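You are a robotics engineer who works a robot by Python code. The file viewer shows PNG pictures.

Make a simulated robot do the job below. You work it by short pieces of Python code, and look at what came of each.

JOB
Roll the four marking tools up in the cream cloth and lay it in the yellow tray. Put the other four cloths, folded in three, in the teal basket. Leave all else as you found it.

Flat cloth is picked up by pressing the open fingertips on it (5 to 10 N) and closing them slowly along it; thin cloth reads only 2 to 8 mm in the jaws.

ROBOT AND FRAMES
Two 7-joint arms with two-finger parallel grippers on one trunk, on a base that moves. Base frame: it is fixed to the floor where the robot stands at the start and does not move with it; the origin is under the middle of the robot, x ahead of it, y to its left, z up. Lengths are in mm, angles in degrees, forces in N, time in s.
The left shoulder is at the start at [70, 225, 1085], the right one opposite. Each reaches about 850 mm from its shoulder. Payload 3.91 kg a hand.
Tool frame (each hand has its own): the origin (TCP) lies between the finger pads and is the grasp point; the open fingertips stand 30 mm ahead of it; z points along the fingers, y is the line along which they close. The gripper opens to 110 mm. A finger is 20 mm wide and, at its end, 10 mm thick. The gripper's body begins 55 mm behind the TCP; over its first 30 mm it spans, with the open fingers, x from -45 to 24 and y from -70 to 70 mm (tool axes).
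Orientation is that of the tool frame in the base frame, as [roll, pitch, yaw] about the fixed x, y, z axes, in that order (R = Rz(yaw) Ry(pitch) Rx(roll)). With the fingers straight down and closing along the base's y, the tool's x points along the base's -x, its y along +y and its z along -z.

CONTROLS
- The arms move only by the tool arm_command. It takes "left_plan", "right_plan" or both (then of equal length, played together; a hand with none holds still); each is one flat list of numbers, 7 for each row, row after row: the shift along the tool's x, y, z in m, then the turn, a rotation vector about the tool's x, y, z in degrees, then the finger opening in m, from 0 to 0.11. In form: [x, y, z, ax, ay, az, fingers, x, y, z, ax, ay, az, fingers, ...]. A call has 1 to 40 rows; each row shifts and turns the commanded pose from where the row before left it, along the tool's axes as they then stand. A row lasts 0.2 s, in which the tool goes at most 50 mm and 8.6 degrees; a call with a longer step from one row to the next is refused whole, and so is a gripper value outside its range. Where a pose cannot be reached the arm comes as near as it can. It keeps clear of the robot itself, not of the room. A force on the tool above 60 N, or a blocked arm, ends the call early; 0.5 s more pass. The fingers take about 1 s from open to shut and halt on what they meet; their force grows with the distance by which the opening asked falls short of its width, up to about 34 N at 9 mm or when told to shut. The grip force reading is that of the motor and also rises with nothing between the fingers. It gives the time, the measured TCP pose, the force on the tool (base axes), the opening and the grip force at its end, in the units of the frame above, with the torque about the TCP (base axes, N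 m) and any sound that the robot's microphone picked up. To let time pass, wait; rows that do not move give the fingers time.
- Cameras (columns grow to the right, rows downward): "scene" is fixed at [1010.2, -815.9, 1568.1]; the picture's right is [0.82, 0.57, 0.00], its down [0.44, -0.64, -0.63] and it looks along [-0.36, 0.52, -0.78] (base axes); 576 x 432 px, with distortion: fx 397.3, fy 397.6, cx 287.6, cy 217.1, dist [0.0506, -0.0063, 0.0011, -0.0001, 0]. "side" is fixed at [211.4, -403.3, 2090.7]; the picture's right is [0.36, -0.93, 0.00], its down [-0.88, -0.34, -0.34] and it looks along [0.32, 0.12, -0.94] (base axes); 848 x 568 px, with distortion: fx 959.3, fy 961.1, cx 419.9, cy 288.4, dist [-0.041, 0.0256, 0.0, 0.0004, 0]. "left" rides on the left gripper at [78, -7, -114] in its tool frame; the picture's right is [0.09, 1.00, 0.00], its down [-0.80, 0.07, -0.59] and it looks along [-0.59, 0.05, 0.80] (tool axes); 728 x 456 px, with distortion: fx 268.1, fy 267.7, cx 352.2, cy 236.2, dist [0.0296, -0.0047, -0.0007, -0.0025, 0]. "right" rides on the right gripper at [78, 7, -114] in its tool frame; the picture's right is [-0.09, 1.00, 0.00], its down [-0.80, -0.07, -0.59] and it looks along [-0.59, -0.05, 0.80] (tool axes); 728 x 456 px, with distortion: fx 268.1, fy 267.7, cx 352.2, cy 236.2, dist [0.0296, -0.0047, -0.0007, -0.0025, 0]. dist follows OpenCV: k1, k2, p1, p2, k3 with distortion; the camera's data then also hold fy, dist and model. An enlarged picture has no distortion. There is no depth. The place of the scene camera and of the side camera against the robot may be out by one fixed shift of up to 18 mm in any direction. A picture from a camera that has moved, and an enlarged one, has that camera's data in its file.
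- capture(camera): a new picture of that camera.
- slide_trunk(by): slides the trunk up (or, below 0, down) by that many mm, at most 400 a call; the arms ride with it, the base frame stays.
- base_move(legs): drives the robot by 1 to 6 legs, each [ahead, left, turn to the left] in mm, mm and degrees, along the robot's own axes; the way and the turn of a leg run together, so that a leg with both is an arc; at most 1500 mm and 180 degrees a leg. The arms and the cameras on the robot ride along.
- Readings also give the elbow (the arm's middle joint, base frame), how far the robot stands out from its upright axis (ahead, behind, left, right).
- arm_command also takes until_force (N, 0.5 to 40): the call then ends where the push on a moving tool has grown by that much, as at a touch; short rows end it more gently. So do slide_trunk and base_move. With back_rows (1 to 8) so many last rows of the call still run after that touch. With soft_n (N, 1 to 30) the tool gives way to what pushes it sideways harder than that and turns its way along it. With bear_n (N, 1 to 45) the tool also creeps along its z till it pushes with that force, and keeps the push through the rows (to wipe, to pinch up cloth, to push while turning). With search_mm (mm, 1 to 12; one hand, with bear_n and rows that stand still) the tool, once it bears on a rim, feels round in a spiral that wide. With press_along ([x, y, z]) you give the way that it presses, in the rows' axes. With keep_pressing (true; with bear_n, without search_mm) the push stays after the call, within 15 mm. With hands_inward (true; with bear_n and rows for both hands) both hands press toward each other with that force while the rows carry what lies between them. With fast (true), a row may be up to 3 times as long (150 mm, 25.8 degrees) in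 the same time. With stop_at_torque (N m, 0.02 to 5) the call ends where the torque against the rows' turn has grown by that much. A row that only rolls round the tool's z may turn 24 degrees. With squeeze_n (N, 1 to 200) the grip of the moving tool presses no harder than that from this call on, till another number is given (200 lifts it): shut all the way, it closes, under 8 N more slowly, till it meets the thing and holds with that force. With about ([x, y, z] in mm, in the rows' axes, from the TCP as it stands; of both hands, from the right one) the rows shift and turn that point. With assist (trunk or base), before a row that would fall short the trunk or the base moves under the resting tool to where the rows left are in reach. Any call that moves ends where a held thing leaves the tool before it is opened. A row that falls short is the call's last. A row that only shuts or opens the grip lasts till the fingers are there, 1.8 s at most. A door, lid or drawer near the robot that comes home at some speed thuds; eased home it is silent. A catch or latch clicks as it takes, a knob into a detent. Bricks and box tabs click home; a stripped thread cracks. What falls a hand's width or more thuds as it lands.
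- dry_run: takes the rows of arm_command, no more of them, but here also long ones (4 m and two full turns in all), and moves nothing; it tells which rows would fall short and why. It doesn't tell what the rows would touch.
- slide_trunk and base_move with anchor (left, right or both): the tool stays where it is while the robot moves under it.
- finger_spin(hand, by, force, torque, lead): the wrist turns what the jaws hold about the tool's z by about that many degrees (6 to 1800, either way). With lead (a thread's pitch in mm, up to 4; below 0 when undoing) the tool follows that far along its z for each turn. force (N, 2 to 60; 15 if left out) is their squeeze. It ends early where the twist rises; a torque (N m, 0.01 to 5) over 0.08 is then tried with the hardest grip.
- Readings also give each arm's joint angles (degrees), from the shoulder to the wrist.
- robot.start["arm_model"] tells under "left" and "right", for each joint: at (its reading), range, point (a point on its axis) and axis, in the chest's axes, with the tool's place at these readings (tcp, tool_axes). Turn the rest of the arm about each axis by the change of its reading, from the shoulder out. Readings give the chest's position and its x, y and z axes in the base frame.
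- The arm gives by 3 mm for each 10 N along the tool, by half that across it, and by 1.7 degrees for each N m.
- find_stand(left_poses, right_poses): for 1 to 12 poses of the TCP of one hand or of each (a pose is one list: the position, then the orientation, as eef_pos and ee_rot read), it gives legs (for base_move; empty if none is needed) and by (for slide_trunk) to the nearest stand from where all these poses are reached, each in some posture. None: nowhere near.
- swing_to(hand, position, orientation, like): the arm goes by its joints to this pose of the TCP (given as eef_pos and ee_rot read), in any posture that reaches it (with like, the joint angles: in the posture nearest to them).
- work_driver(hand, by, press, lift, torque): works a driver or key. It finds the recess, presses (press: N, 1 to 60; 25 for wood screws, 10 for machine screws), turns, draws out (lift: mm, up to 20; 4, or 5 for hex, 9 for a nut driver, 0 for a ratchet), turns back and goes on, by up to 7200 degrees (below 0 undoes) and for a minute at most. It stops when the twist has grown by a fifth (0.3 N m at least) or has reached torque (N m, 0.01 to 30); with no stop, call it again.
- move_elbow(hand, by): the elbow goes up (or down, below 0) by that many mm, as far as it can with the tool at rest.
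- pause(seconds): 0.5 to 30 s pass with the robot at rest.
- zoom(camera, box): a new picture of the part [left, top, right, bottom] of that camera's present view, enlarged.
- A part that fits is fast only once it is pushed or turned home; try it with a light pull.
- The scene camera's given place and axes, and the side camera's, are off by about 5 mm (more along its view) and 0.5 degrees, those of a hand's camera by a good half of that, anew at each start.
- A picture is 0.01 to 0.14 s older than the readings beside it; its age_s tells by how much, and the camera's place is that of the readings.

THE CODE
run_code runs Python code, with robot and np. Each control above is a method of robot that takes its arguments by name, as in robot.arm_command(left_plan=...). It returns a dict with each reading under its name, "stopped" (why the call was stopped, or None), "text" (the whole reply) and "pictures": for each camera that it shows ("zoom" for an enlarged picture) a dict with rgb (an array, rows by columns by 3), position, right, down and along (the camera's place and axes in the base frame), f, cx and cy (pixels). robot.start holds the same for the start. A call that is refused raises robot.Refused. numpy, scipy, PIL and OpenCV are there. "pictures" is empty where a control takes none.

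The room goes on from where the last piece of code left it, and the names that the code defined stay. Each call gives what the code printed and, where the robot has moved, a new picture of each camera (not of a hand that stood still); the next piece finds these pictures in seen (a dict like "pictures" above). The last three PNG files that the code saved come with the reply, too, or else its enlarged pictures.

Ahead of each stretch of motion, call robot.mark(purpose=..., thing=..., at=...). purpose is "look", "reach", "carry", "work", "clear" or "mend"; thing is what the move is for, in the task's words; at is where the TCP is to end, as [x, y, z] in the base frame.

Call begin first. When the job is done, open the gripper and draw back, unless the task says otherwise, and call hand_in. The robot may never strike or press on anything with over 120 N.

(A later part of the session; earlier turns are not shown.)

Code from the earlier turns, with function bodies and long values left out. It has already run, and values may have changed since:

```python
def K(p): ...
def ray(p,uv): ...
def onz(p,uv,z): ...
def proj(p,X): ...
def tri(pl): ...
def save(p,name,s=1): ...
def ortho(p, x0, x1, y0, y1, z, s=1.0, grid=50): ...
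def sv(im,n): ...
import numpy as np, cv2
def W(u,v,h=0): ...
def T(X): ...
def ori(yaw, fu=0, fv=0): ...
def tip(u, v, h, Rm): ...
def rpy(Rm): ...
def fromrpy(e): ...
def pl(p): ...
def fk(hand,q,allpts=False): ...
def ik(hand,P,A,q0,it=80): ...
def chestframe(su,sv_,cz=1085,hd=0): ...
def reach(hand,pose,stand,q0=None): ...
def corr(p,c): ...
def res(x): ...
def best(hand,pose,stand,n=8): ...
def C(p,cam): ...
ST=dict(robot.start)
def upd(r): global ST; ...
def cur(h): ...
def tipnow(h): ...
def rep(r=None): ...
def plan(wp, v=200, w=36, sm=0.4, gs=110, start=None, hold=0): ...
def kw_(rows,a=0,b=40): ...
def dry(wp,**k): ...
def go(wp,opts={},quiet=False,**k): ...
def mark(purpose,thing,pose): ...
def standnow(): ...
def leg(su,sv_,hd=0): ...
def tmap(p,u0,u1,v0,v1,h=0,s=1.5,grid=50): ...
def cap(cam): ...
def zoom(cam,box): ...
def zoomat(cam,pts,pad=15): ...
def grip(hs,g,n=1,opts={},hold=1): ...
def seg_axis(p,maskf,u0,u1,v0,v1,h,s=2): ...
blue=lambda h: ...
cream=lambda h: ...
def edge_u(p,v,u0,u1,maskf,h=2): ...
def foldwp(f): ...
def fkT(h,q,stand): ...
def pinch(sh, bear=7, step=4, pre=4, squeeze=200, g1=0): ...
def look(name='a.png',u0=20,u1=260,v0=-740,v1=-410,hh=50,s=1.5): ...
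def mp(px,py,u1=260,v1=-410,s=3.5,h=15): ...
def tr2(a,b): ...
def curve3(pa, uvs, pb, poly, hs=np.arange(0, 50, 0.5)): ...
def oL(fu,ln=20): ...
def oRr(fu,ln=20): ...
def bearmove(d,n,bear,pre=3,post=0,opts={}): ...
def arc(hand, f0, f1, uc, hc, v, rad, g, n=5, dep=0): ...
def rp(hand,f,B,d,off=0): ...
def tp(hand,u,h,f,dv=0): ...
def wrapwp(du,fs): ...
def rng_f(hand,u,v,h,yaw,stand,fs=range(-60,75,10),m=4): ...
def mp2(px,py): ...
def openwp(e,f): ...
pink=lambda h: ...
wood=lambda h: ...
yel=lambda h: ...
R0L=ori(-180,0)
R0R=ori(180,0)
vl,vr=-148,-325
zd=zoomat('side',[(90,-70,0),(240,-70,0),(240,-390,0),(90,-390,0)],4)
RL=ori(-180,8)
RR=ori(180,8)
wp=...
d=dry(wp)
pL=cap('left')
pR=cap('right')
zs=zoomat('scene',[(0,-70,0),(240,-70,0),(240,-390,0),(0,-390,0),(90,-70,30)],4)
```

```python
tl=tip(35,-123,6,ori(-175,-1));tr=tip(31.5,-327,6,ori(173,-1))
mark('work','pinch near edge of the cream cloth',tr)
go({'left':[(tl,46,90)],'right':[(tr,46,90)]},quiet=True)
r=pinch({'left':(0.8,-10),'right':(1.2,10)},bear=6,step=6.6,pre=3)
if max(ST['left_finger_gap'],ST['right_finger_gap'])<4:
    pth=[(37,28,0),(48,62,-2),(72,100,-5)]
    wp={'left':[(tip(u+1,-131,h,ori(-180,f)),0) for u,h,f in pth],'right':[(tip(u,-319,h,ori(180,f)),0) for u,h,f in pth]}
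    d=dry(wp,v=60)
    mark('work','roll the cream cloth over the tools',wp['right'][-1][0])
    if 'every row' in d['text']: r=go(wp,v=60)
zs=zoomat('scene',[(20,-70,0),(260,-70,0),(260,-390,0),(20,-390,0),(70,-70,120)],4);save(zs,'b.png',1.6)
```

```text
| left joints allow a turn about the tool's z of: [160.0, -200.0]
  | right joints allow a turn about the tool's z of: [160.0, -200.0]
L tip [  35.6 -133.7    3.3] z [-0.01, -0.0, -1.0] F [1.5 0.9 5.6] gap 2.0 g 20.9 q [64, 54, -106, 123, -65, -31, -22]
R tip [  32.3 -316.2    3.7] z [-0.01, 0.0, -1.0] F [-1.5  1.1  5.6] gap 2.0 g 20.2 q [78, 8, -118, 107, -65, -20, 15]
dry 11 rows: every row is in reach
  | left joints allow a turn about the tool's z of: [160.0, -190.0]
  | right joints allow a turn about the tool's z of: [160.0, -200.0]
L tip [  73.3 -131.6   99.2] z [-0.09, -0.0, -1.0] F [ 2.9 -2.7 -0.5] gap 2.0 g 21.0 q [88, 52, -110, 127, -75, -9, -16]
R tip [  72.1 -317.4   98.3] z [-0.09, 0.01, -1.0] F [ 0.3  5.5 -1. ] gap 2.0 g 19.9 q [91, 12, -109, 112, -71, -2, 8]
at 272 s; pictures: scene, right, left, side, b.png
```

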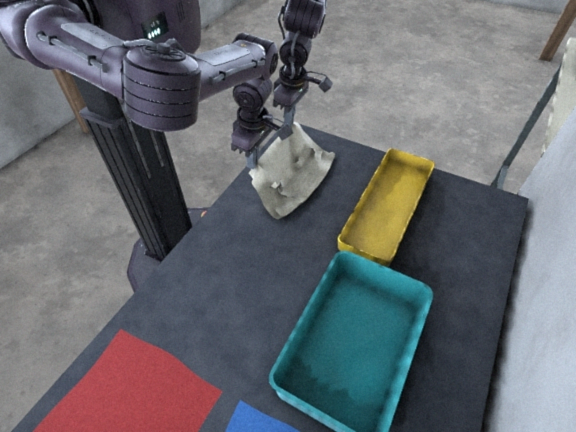

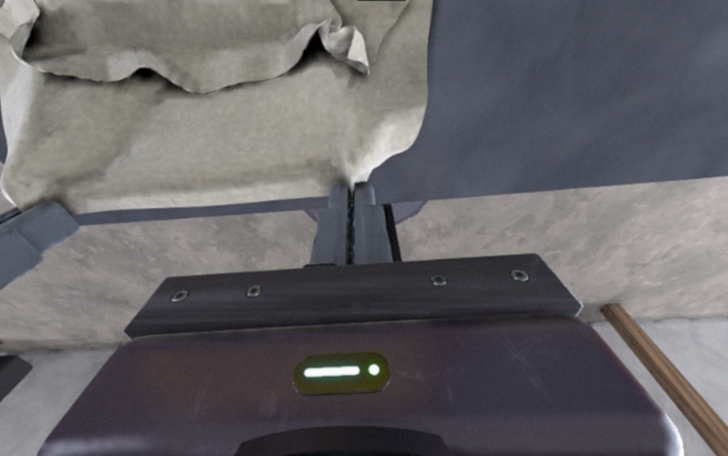

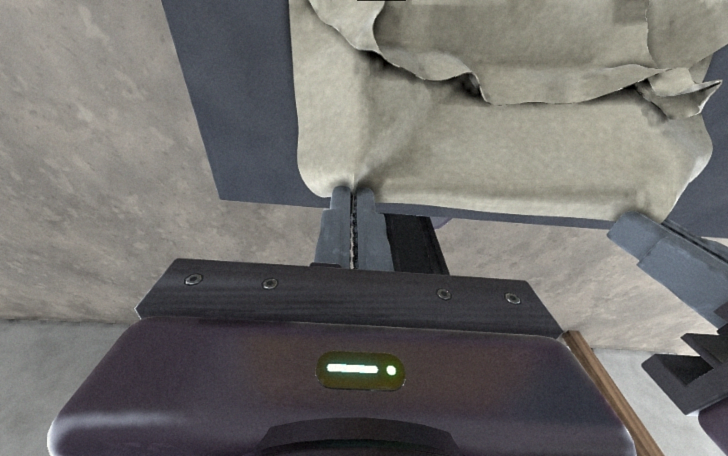

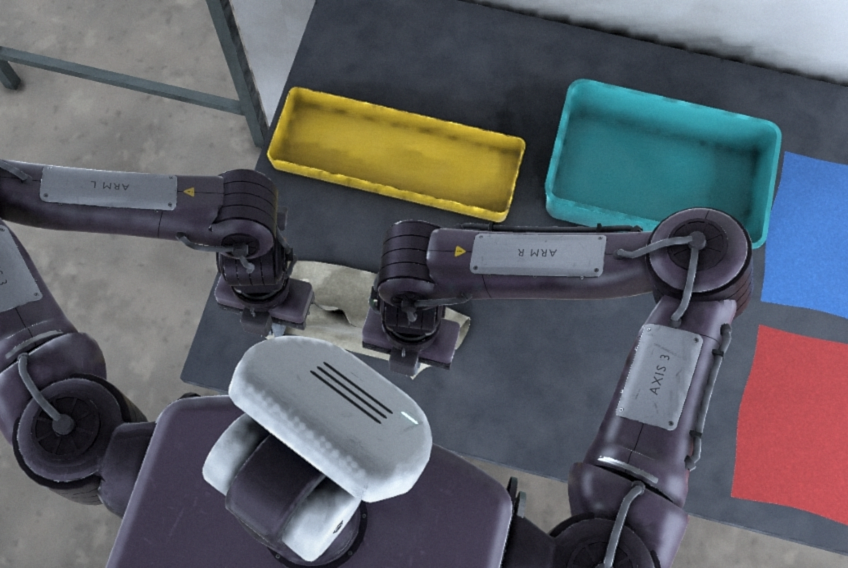

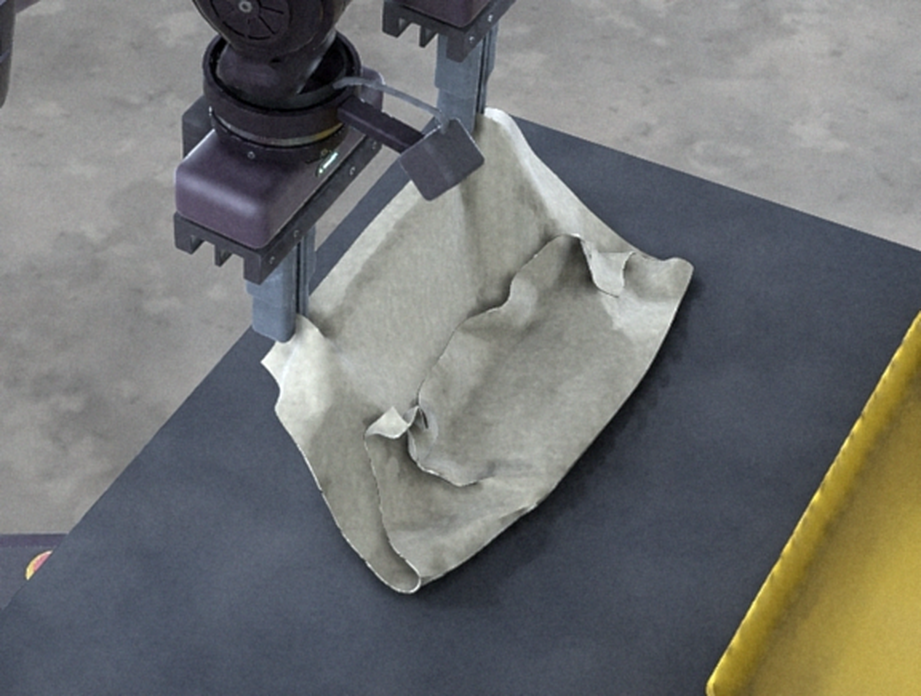

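```python
zd=zoomat('side',[(90,-70,0),(260,-70,0),(260,-390,0),(90,-390,0)],4)
sv(np.vstack([tmap(zs,60,250,-400,-70,8,2.6,20),tmap(zd,60,250,-400,-70,8,2.6,20)]),'a.png')
pL=cap('left');pR=cap('right')
for a,b in (((490,104),(196,92)),((420,78),(80,78)),((620,92),(280,80))):
    X,e=tri([(pL,[a]),(pR,[b])]);print(T(X),e)
```

```text
[ 121.5 -220.6   37.9] [5.0, 5.0]
[ 135.4 -166.4   52.2] [5.5, 5.5]
[ 133.2 -282.3   59.7] [0.3, 0.3]
at 272 s; pictures: a.png
```

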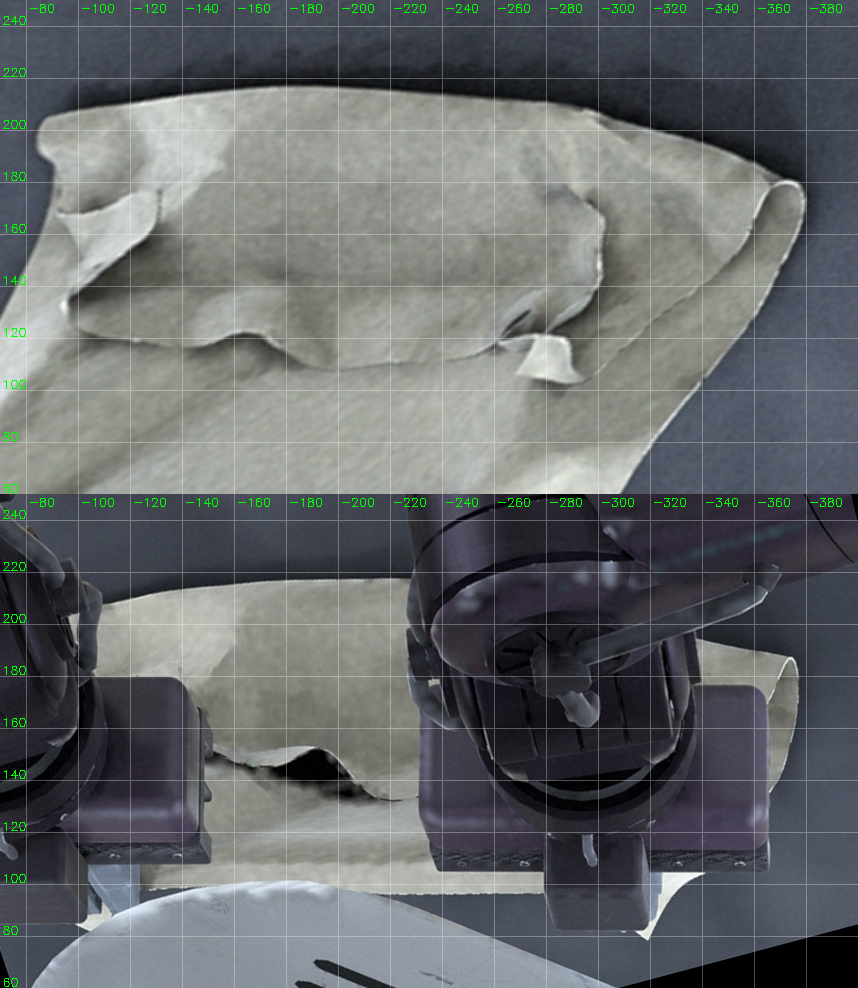

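```python
wp={'left':[(tip(94,-133.5,128,ori(-180,-7)),0)],'right':[(tip(96,-316,128,ori(180,-7)),0)]}
r=go(wp,v=45)
zs=zoomat('scene',[(20,-70,0),(260,-70,0),(260,-390,0),(20,-390,0),(70,-70,120)],4);save(zs,'b.png',1.6)
zd=zoomat('side',[(90,-70,0),(260,-70,0),(260,-390,0),(90,-390,0)],4)
sv(np.vstack([tmap(zs,80,270,-400,-70,8,2.6,20),tmap(zd,80,270,-400,-70,8,2.6,20)]),'a.png')
```

```text
| left joints allow a turn about the tool's z of: [160.0, -190.0]
  | right joints allow a turn about the tool's z of: [170.0, -200.0]
L tip [  94.  -132.4  126.8] z [-0.12, 0.0, -0.99] F [0.6 0.  0.1] gap 2.0 g 20.6 q [102, 48, -118, 125, -72, 2, -16]
R tip [  96.5 -317.1  127.7] z [-0.12, -0.0, -0.99] F [-2.1  3.9 -1.2] gap 2.0 g 20.5 q [97, 12, -110, 109, -70, 8, 6]
at 274 s; pictures: scene, right, left, side, b.png, a.png
```

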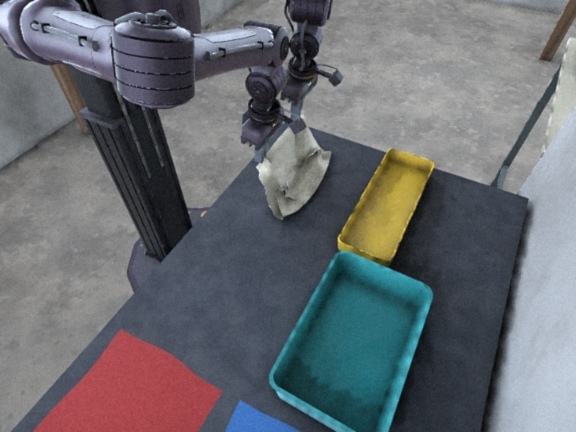

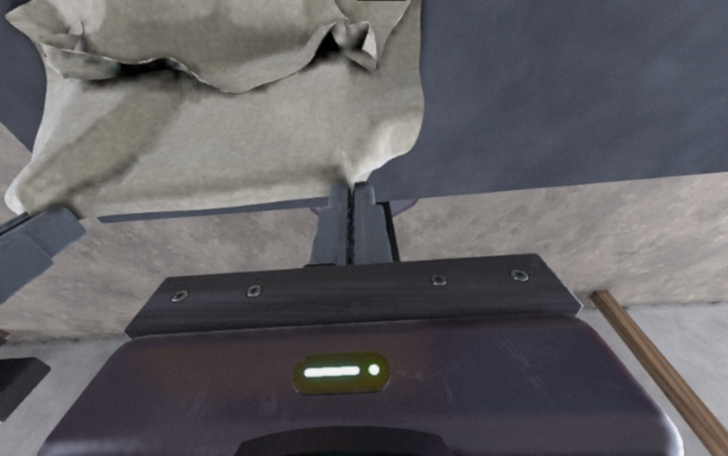

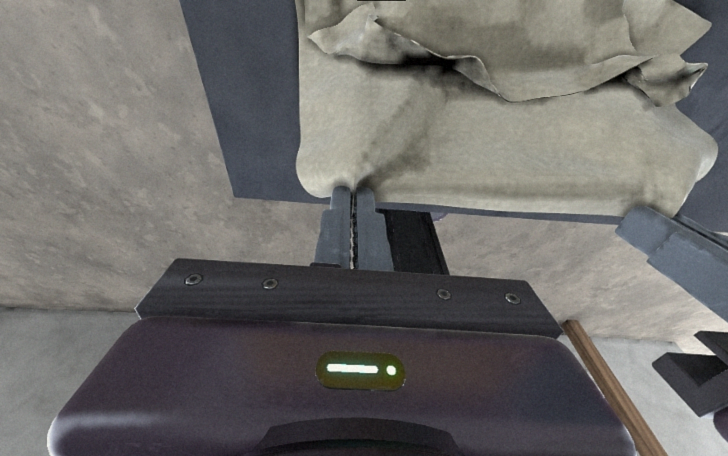

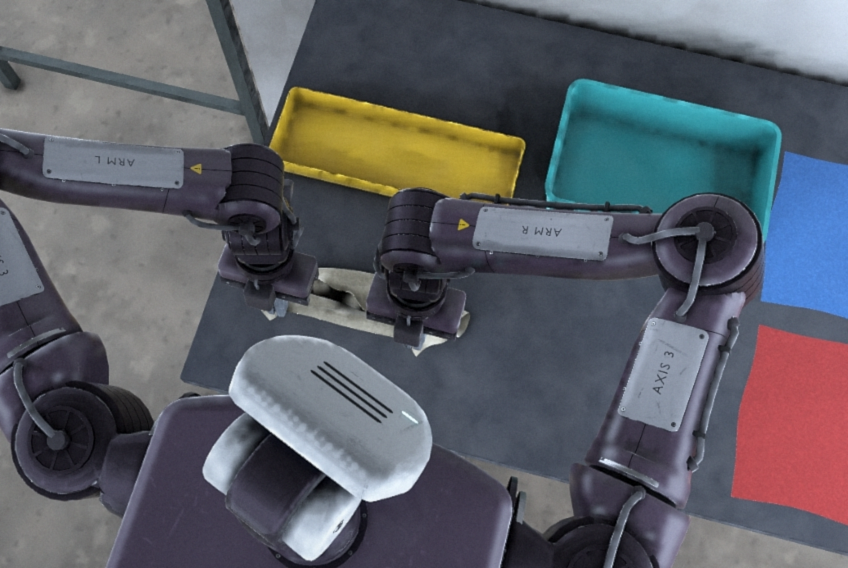

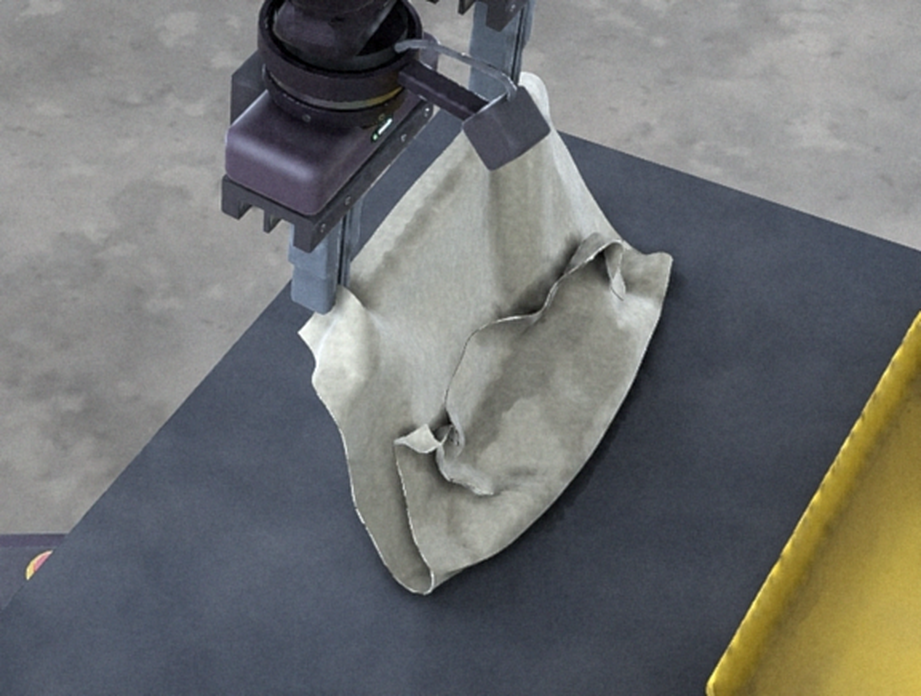

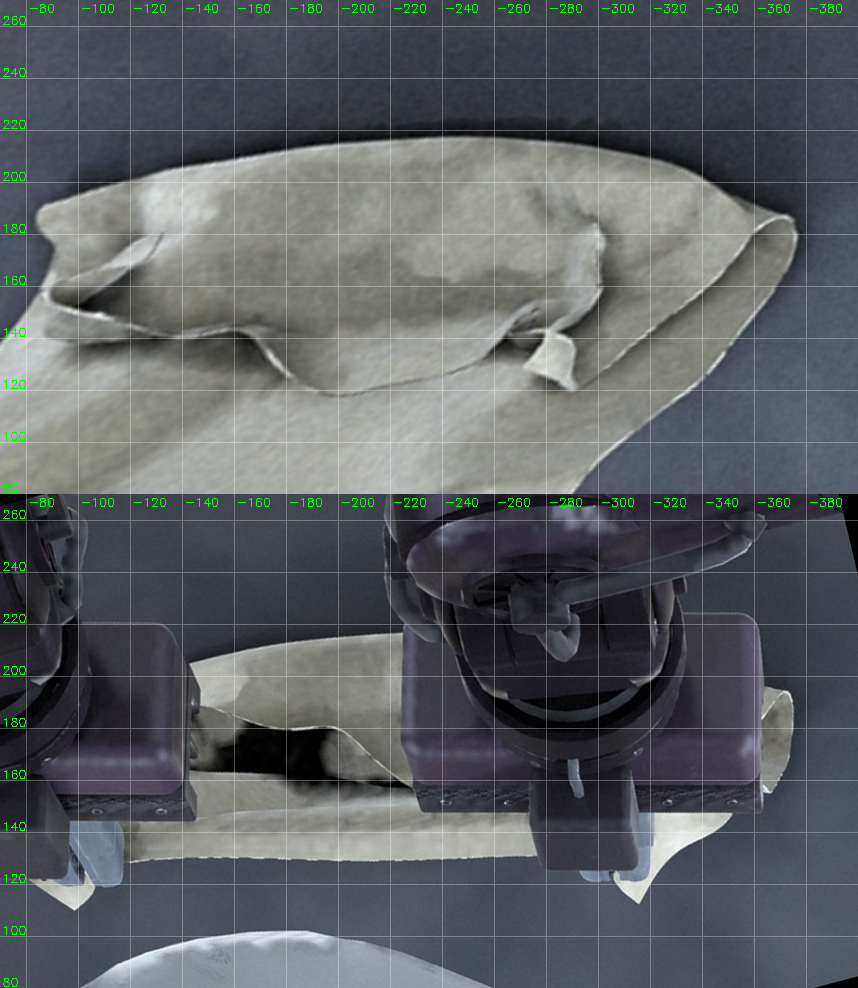

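```python
wp={'left':[(tip(110,-134,152,ori(-180,-8)),0)],'right':[(tip(112,-315.5,152,ori(180,-8)),0)]}
r=go(wp,v=45)
zs=zoomat('scene',[(20,-70,0),(260,-70,0),(260,-390,0),(20,-390,0),(70,-70,150)],4);save(zs,'b.png',1.6)
zd=zoomat('side',[(90,-70,0),(260,-70,0),(260,-390,0),(90,-390,0)],4)
sv(np.vstack([tmap(zs,80,270,-400,-70,8,2.6,20),tmap(zd,80,270,-400,-70,8,2.6,20)]),'a.png')
```

```text
| left joints allow a turn about the tool's z of: [160.0, -190.0]
  | right joints allow a turn about the tool's z of: [170.0, -200.0]
L tip [ 109.8 -133.7  151.9] z [-0.14, -0.0, -0.99] F [-1.   3.1 -0.9] gap 2.0 g 20.9 q [108, 47, -119, 123, -72, 9, -17]
R tip [ 111.8 -316.3  151.5] z [-0.14, -0.0, -0.99] F [-1.1  1.9 -1.6] gap 2.0 g 19.8 q [102, 12, -111, 107, -69, 14, 5]
at 276 s; pictures: scene, right, left, side, b.png, a.png
```

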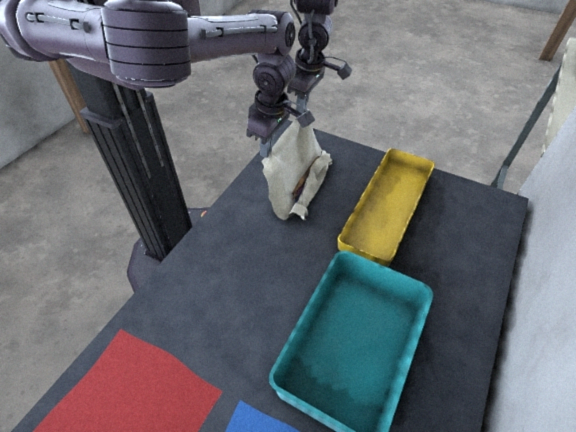

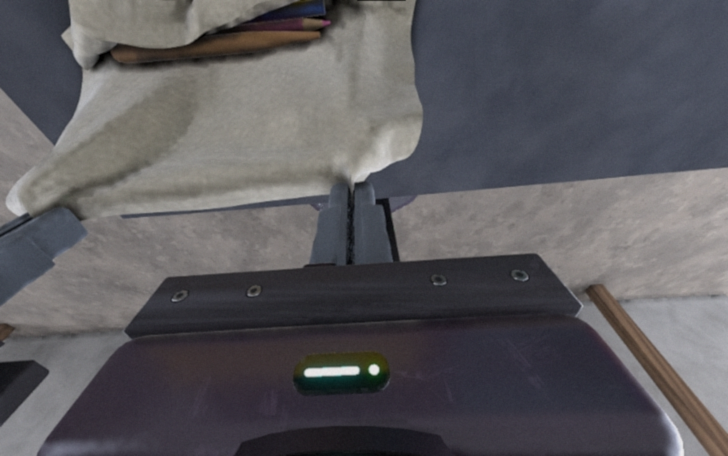

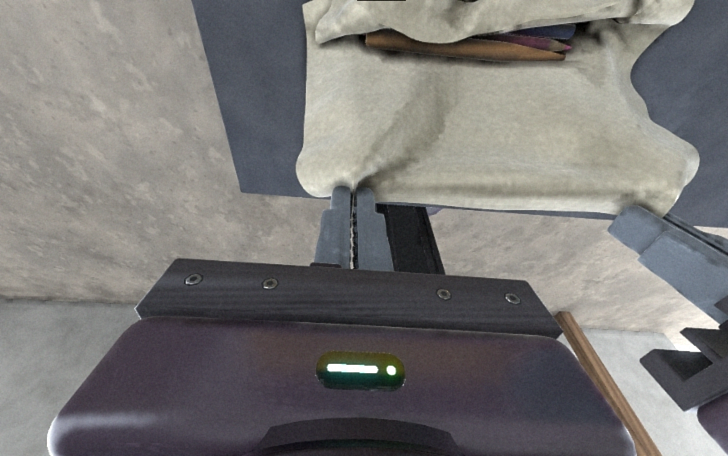

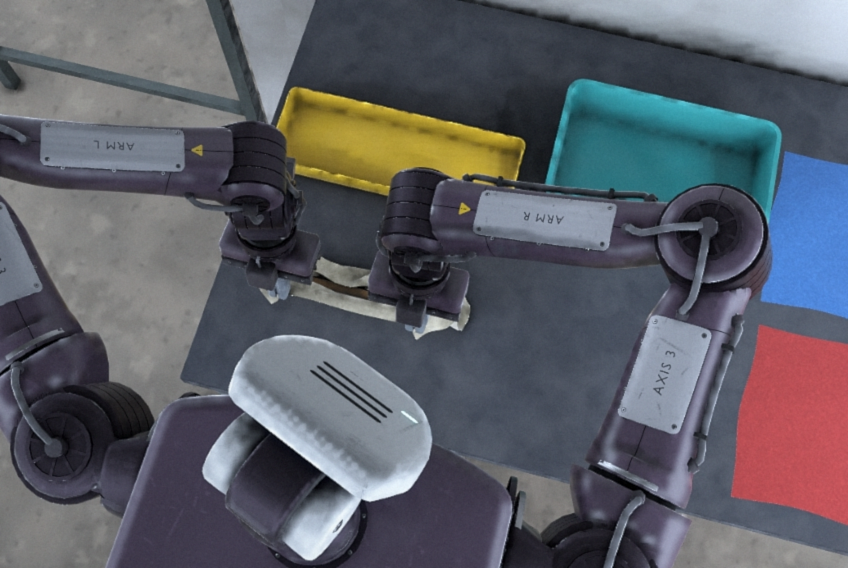

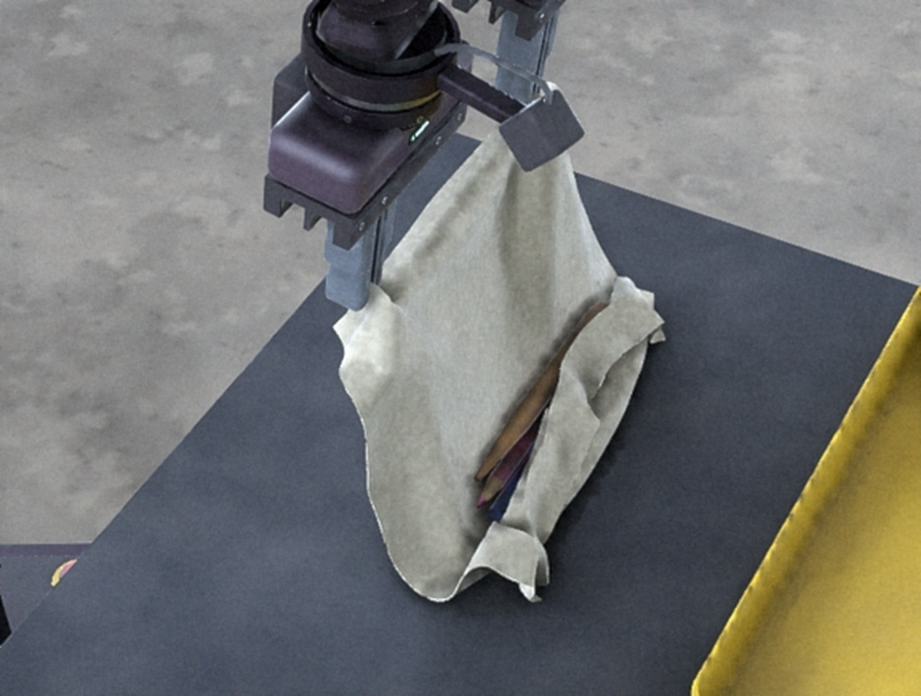

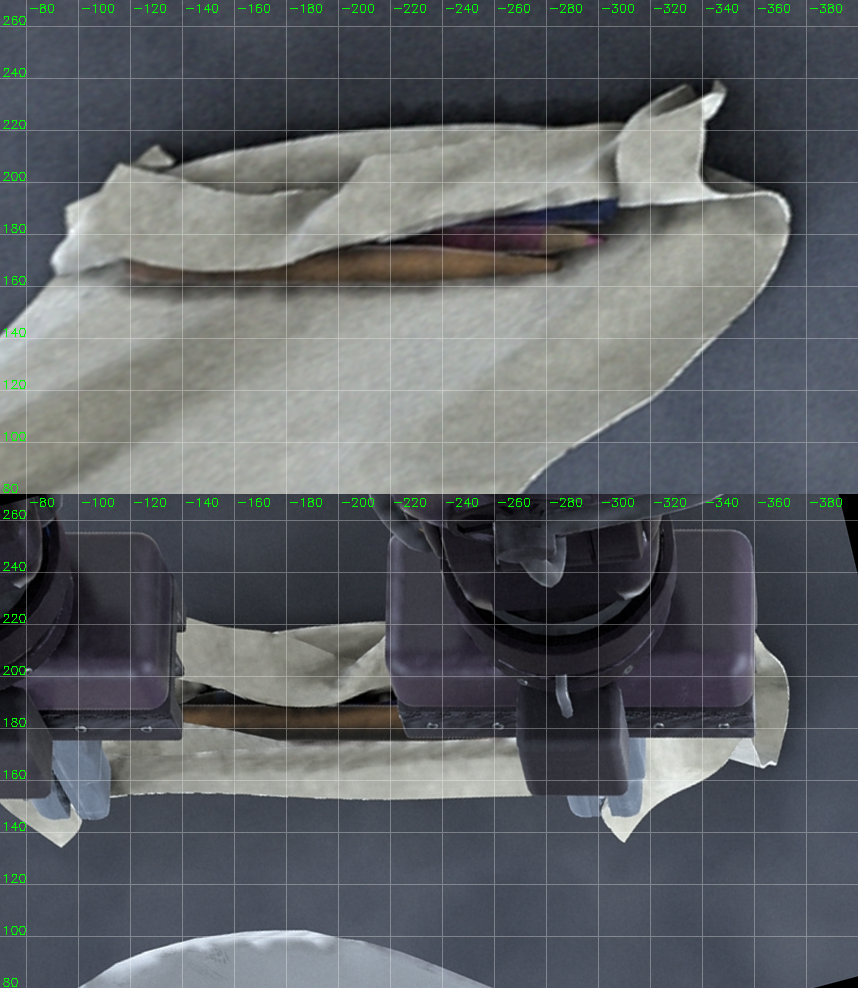

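```python
wp={'left':[(tip(121,-134,180,ori(-180,-8)),0)],'right':[(tip(123,-315.5,180,ori(180,-8)),0)]}
mark('mend','shorten inner flap of the cream cloth',wp['right'][-1][0])
r=go(wp,v=45)
zs=zoomat('scene',[(60,-70,0),(300,-70,0),(300,-390,0),(60,-390,0),(110,-70,150)],4);save(zs,'b.png',1.6)
zd=zoomat('side',[(90,-70,0),(300,-70,0),(300,-390,0),(90,-390,0)],4)
sv(np.vstack([tmap(zs,110,300,-400,-70,8,2.6,20),tmap(zd,110,300,-400,-70,8,2.6,20)]),'a.png')
```

```text
| left joints allow a turn about the tool's z of: [160.0, -190.0]
  | right joints allow a turn about the tool's z of: [170.0, -200.0]
L tip [ 121.5 -134.2  180. ] z [-0.14, -0.0, -0.99] F [0.9 2.5 1.1] gap 2.0 g 20.9 q [113, 46, -120, 122, -73, 14, -17]
R tip [ 122.7 -315.9  179.8] z [-0.14, -0.0, -0.99] F [-1.1  1.5 -1.6] gap 2.0 g 20.0 q [105, 12, -108, 106, -71, 18, 4]
at 278 s; pictures: scene, right, left, side, b.png, a.png
```

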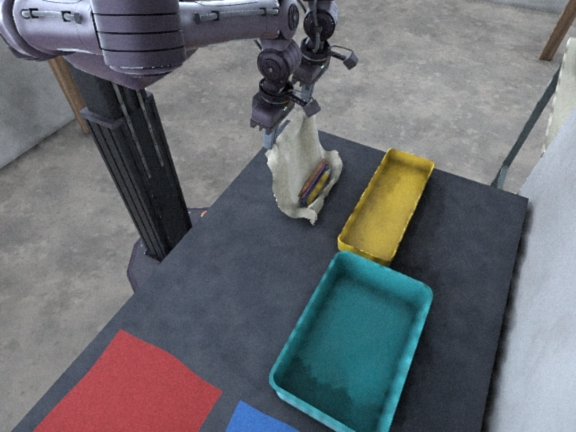

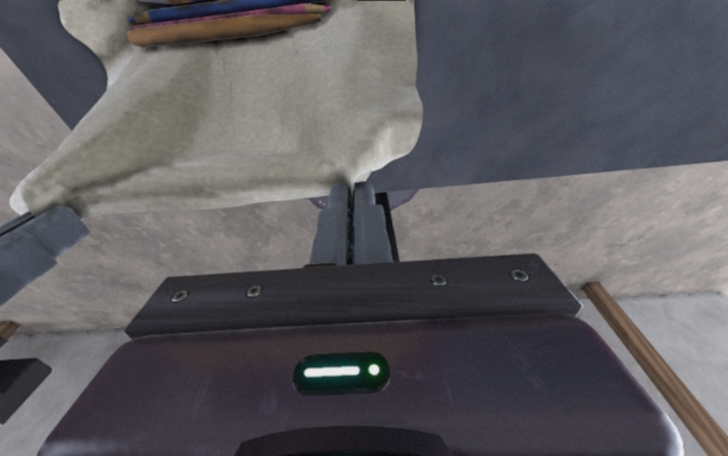

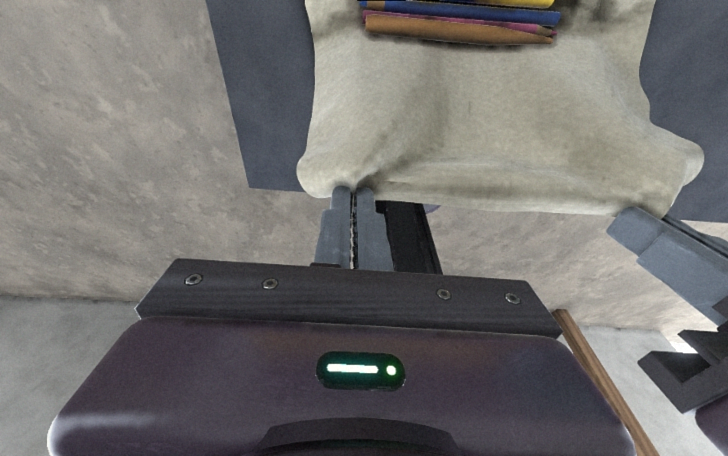

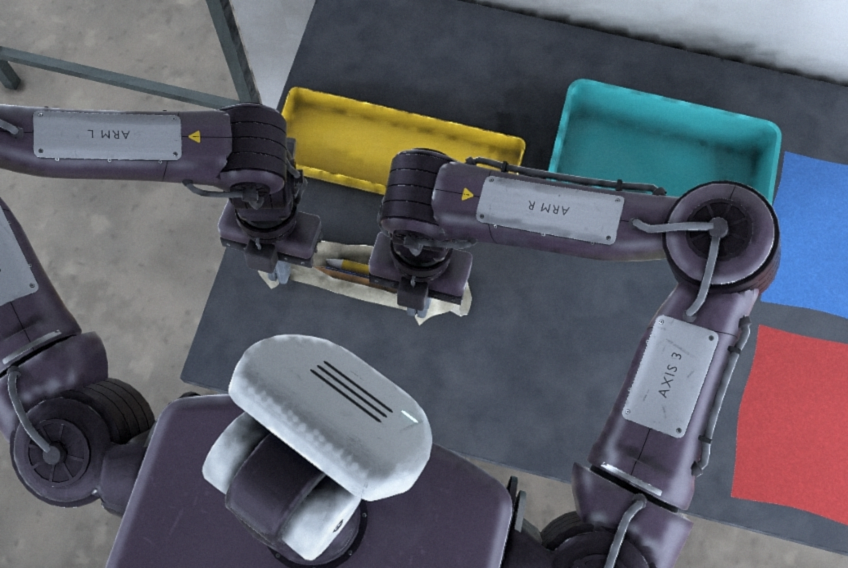

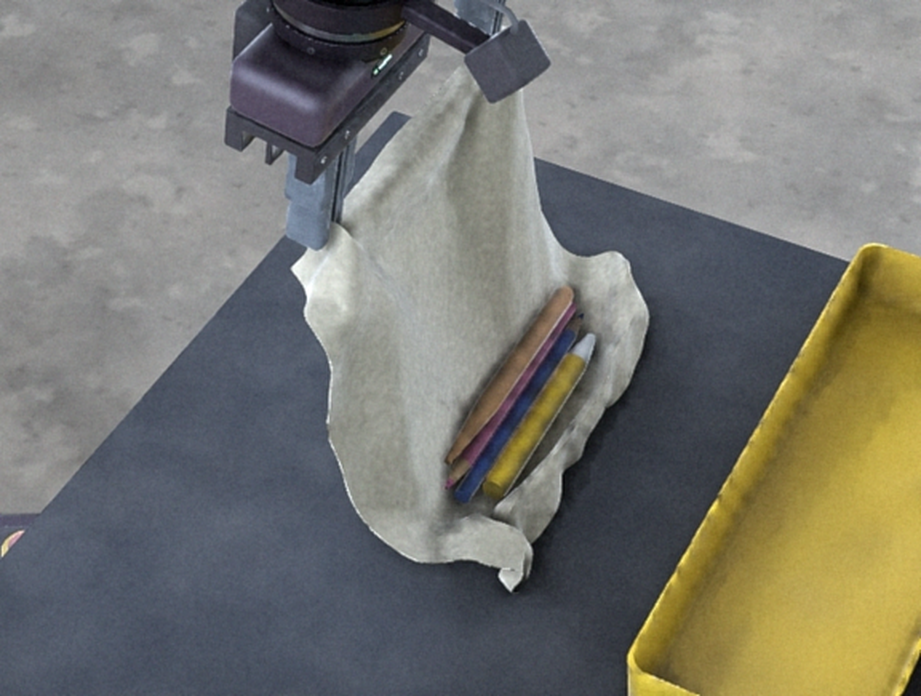

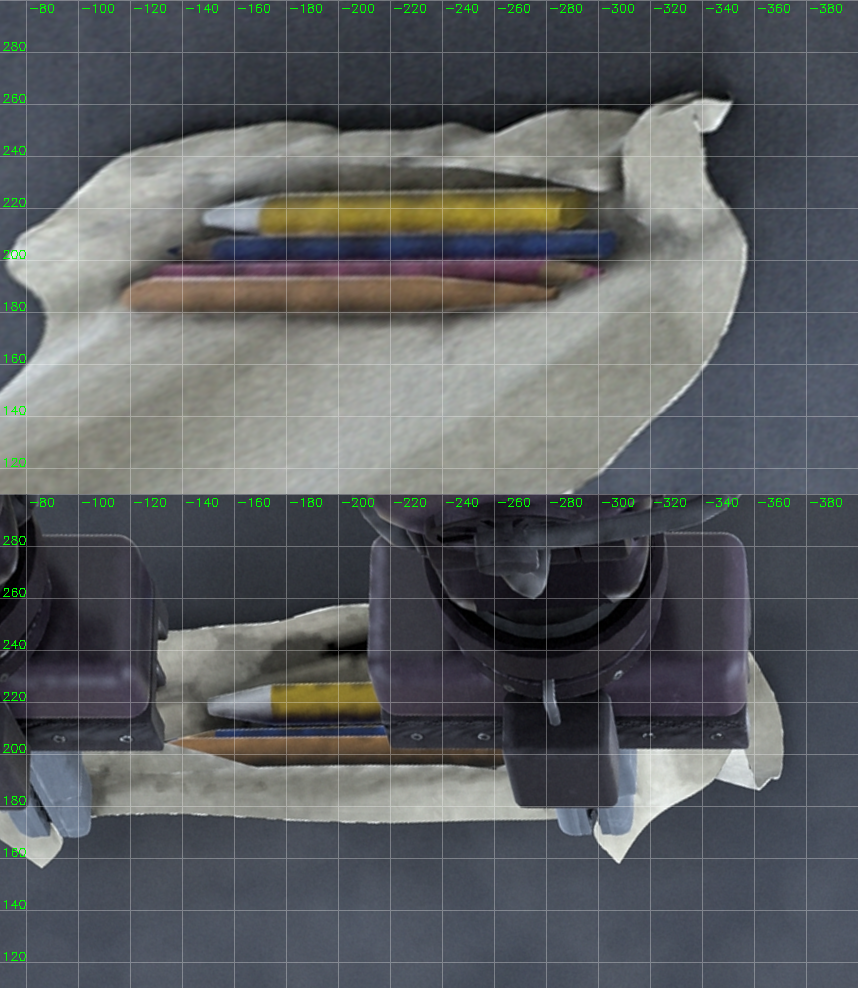

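```python
pth=[(72,140,-6),(32,88,-3),(10,36,0),(6,7,0)]
wp={'left':[(tip(u,-133.5,h,ori(-180,f)),0) for u,h,f in pth],'right':[(tip(u+1,-316,h,ori(180,f)),0) for u,h,f in pth]}
wp['left']+= [(tip(6,-126,7,R0L),44),(tip(30,-126,50,R0L),46),(tip(215,-125,60,ori(-180,5)),46)]
wp['right']+=[(tip(7,-324,7,R0R),44),(tip(30,-324,50,R0R),46),(tip(225,-335,60,ori(180,5)),46)]
d=dry(wp,v=130,gs=80)
mark('mend','lay the cream cloth flat',wp['right'][3][0])
if 'every row' in d['text']:
    r=go({h:l[:4] for h,l in wp.items()},v=130)
zs=zoomat('scene',[(-20,-70,0),(300,-70,0),(300,-390,0),(-20,-390,0)],4);save(zs,'b.png',1.6)
zd=zoomat('side',[(90,-70,0),(300,-70,0),(300,-390,0),(90,-390,0)],4)
sv(np.vstack([tmap(zs,130,300,-400,-50,6,2.8,20),tmap(zd,130,300,-400,-50,6,2.8,20)]),'a.png')
```

```text
dry 23 rows: every row is in reach
  | left joints allow a turn about the tool's z of: [160.0, -200.0]
  | right joints allow a turn about the tool's z of: [160.0, -140.0]
L tip [   5.4 -132.8    7.1] z [-0.0, 0.0, -1.0] F [-0.5  3.4  1.9] gap 2.0 g 21.0 q [79, 50, -126, 129, -57, -32, -19]
R tip [   6.5 -315.     6.8] z [0.0, 0.0, -1.0] F [-0.6  0.7  0.4] gap 2.0 g 19.9 q [84, 1, -125, 112, -58, -18, 18]
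at 280 s; pictures: scene, right, left, side, b.png, a.png
```

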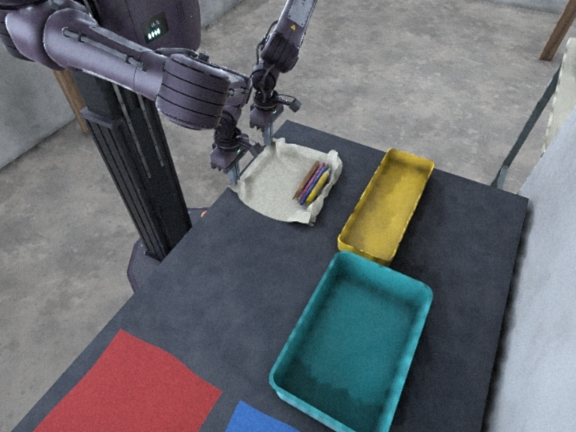

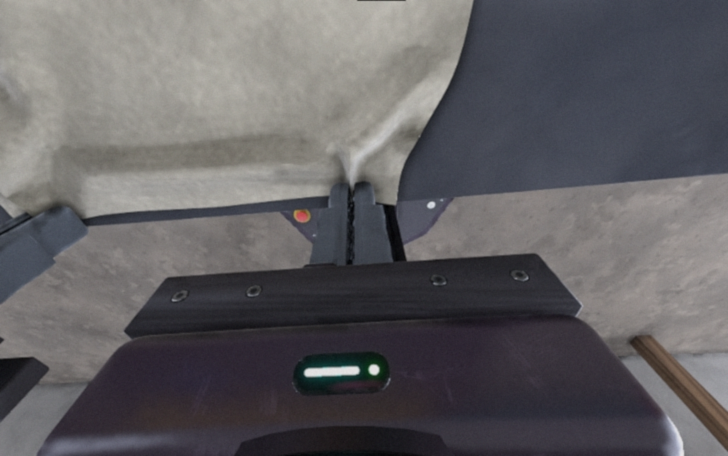

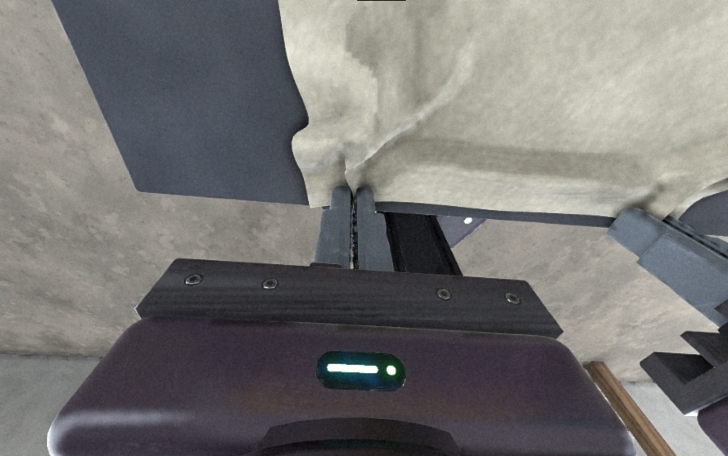

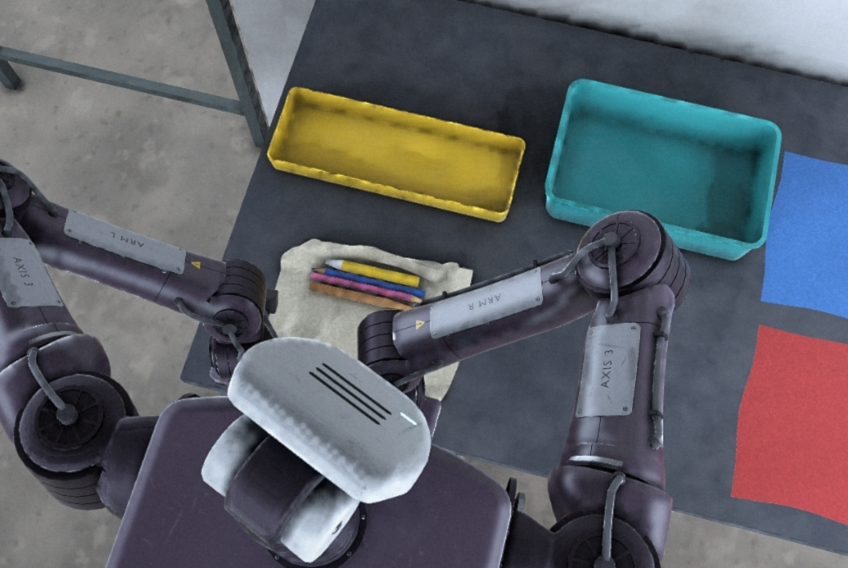

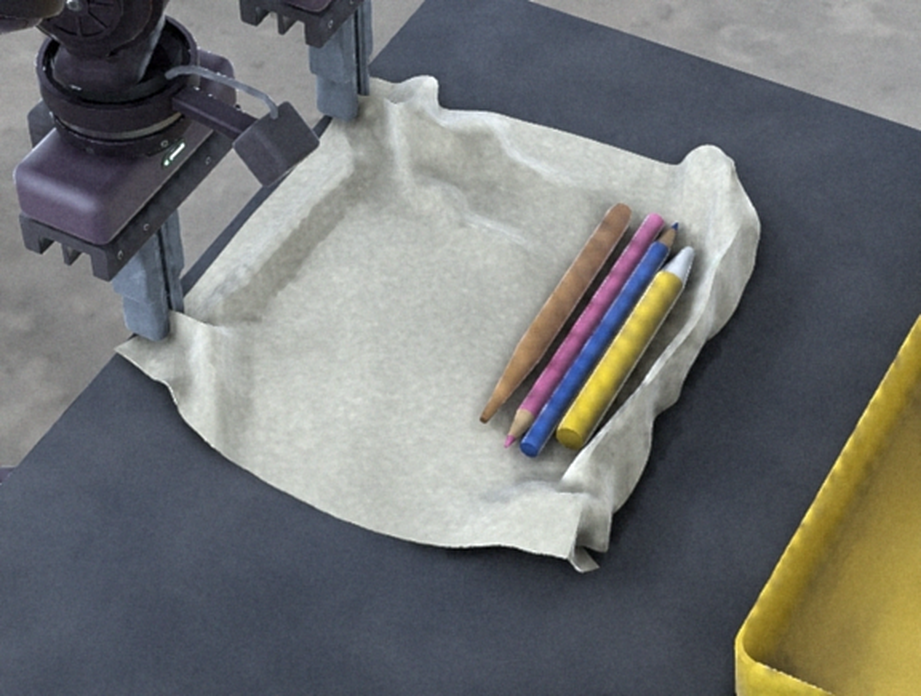

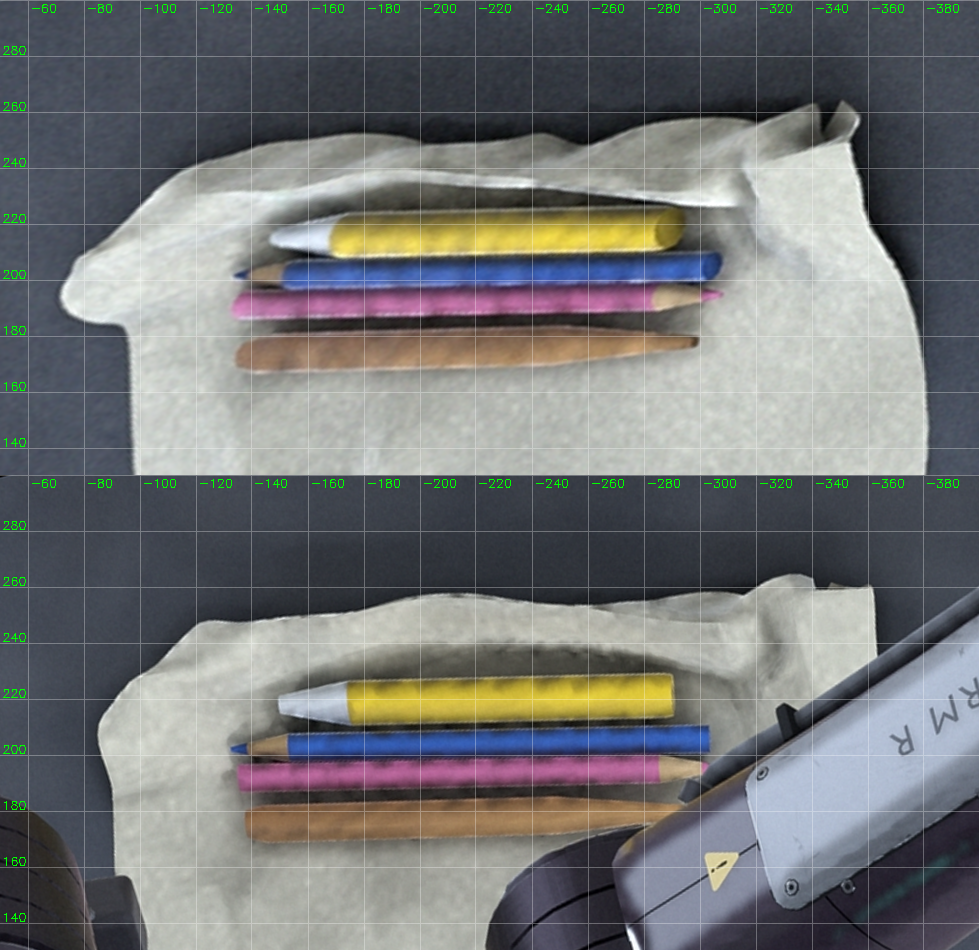

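```python
tl=tip(246,-138,48,ori(-170,4));tr=tip(258,-325,48,ori(180,4))
wp={'left':[(tip(6,-120,6,R0L),40),(tip(24,-122,52,R0L),46),(tip(200,-136,56,ori(-172,3)),46),(tl,46)],
    'right':[(tip(7,-328,6,R0R),40),(tip(25,-328,52,R0R),46),(tip(210,-326,56,ori(180,3)),46),(tr,46)]}
d=dry(wp,gs=80)
mark('reach','far edge of the cream cloth',tr)
if 'every row' in d['text']: r=go(wp,gs=80)
pL=cap('left');pR=cap('right')
sv(np.hstack([tmap(pL,170,300,-220,-70,4,3.6,20),tmap(pR,170,300,-390,-240,4,3.6,20)]),'a.png')
save(zoom('left',[250,130,620,300]),'b.png',1.3);save(zoom('right',[100,130,470,300]),'c.png',1.3)
```

```text
dry 12 rows: every row is in reach
  | left joints allow a turn about the tool's z of: [160.0, -210.0]
  | right joints allow a turn about the tool's z of: [200.0, -170.0]
L tip [ 246.1 -139.    48.7] z [0.07, -0.0, -1.0] F [ 2.3  1.7 -1.1] gap 46.1 g 0.1 q [87, 37, -114, 94, -62, -8, -24]
R tip [ 258.6 -324.9   48.5] z [0.07, -0.0, -1.0] F [-0.   0.6 -0.5] gap 46.4 g 0.0 q [93, 4, -125, 79, -56, 5, -13]
at 283 s; pictures: scene, right, left, side, a.png, b.png, c.png
```

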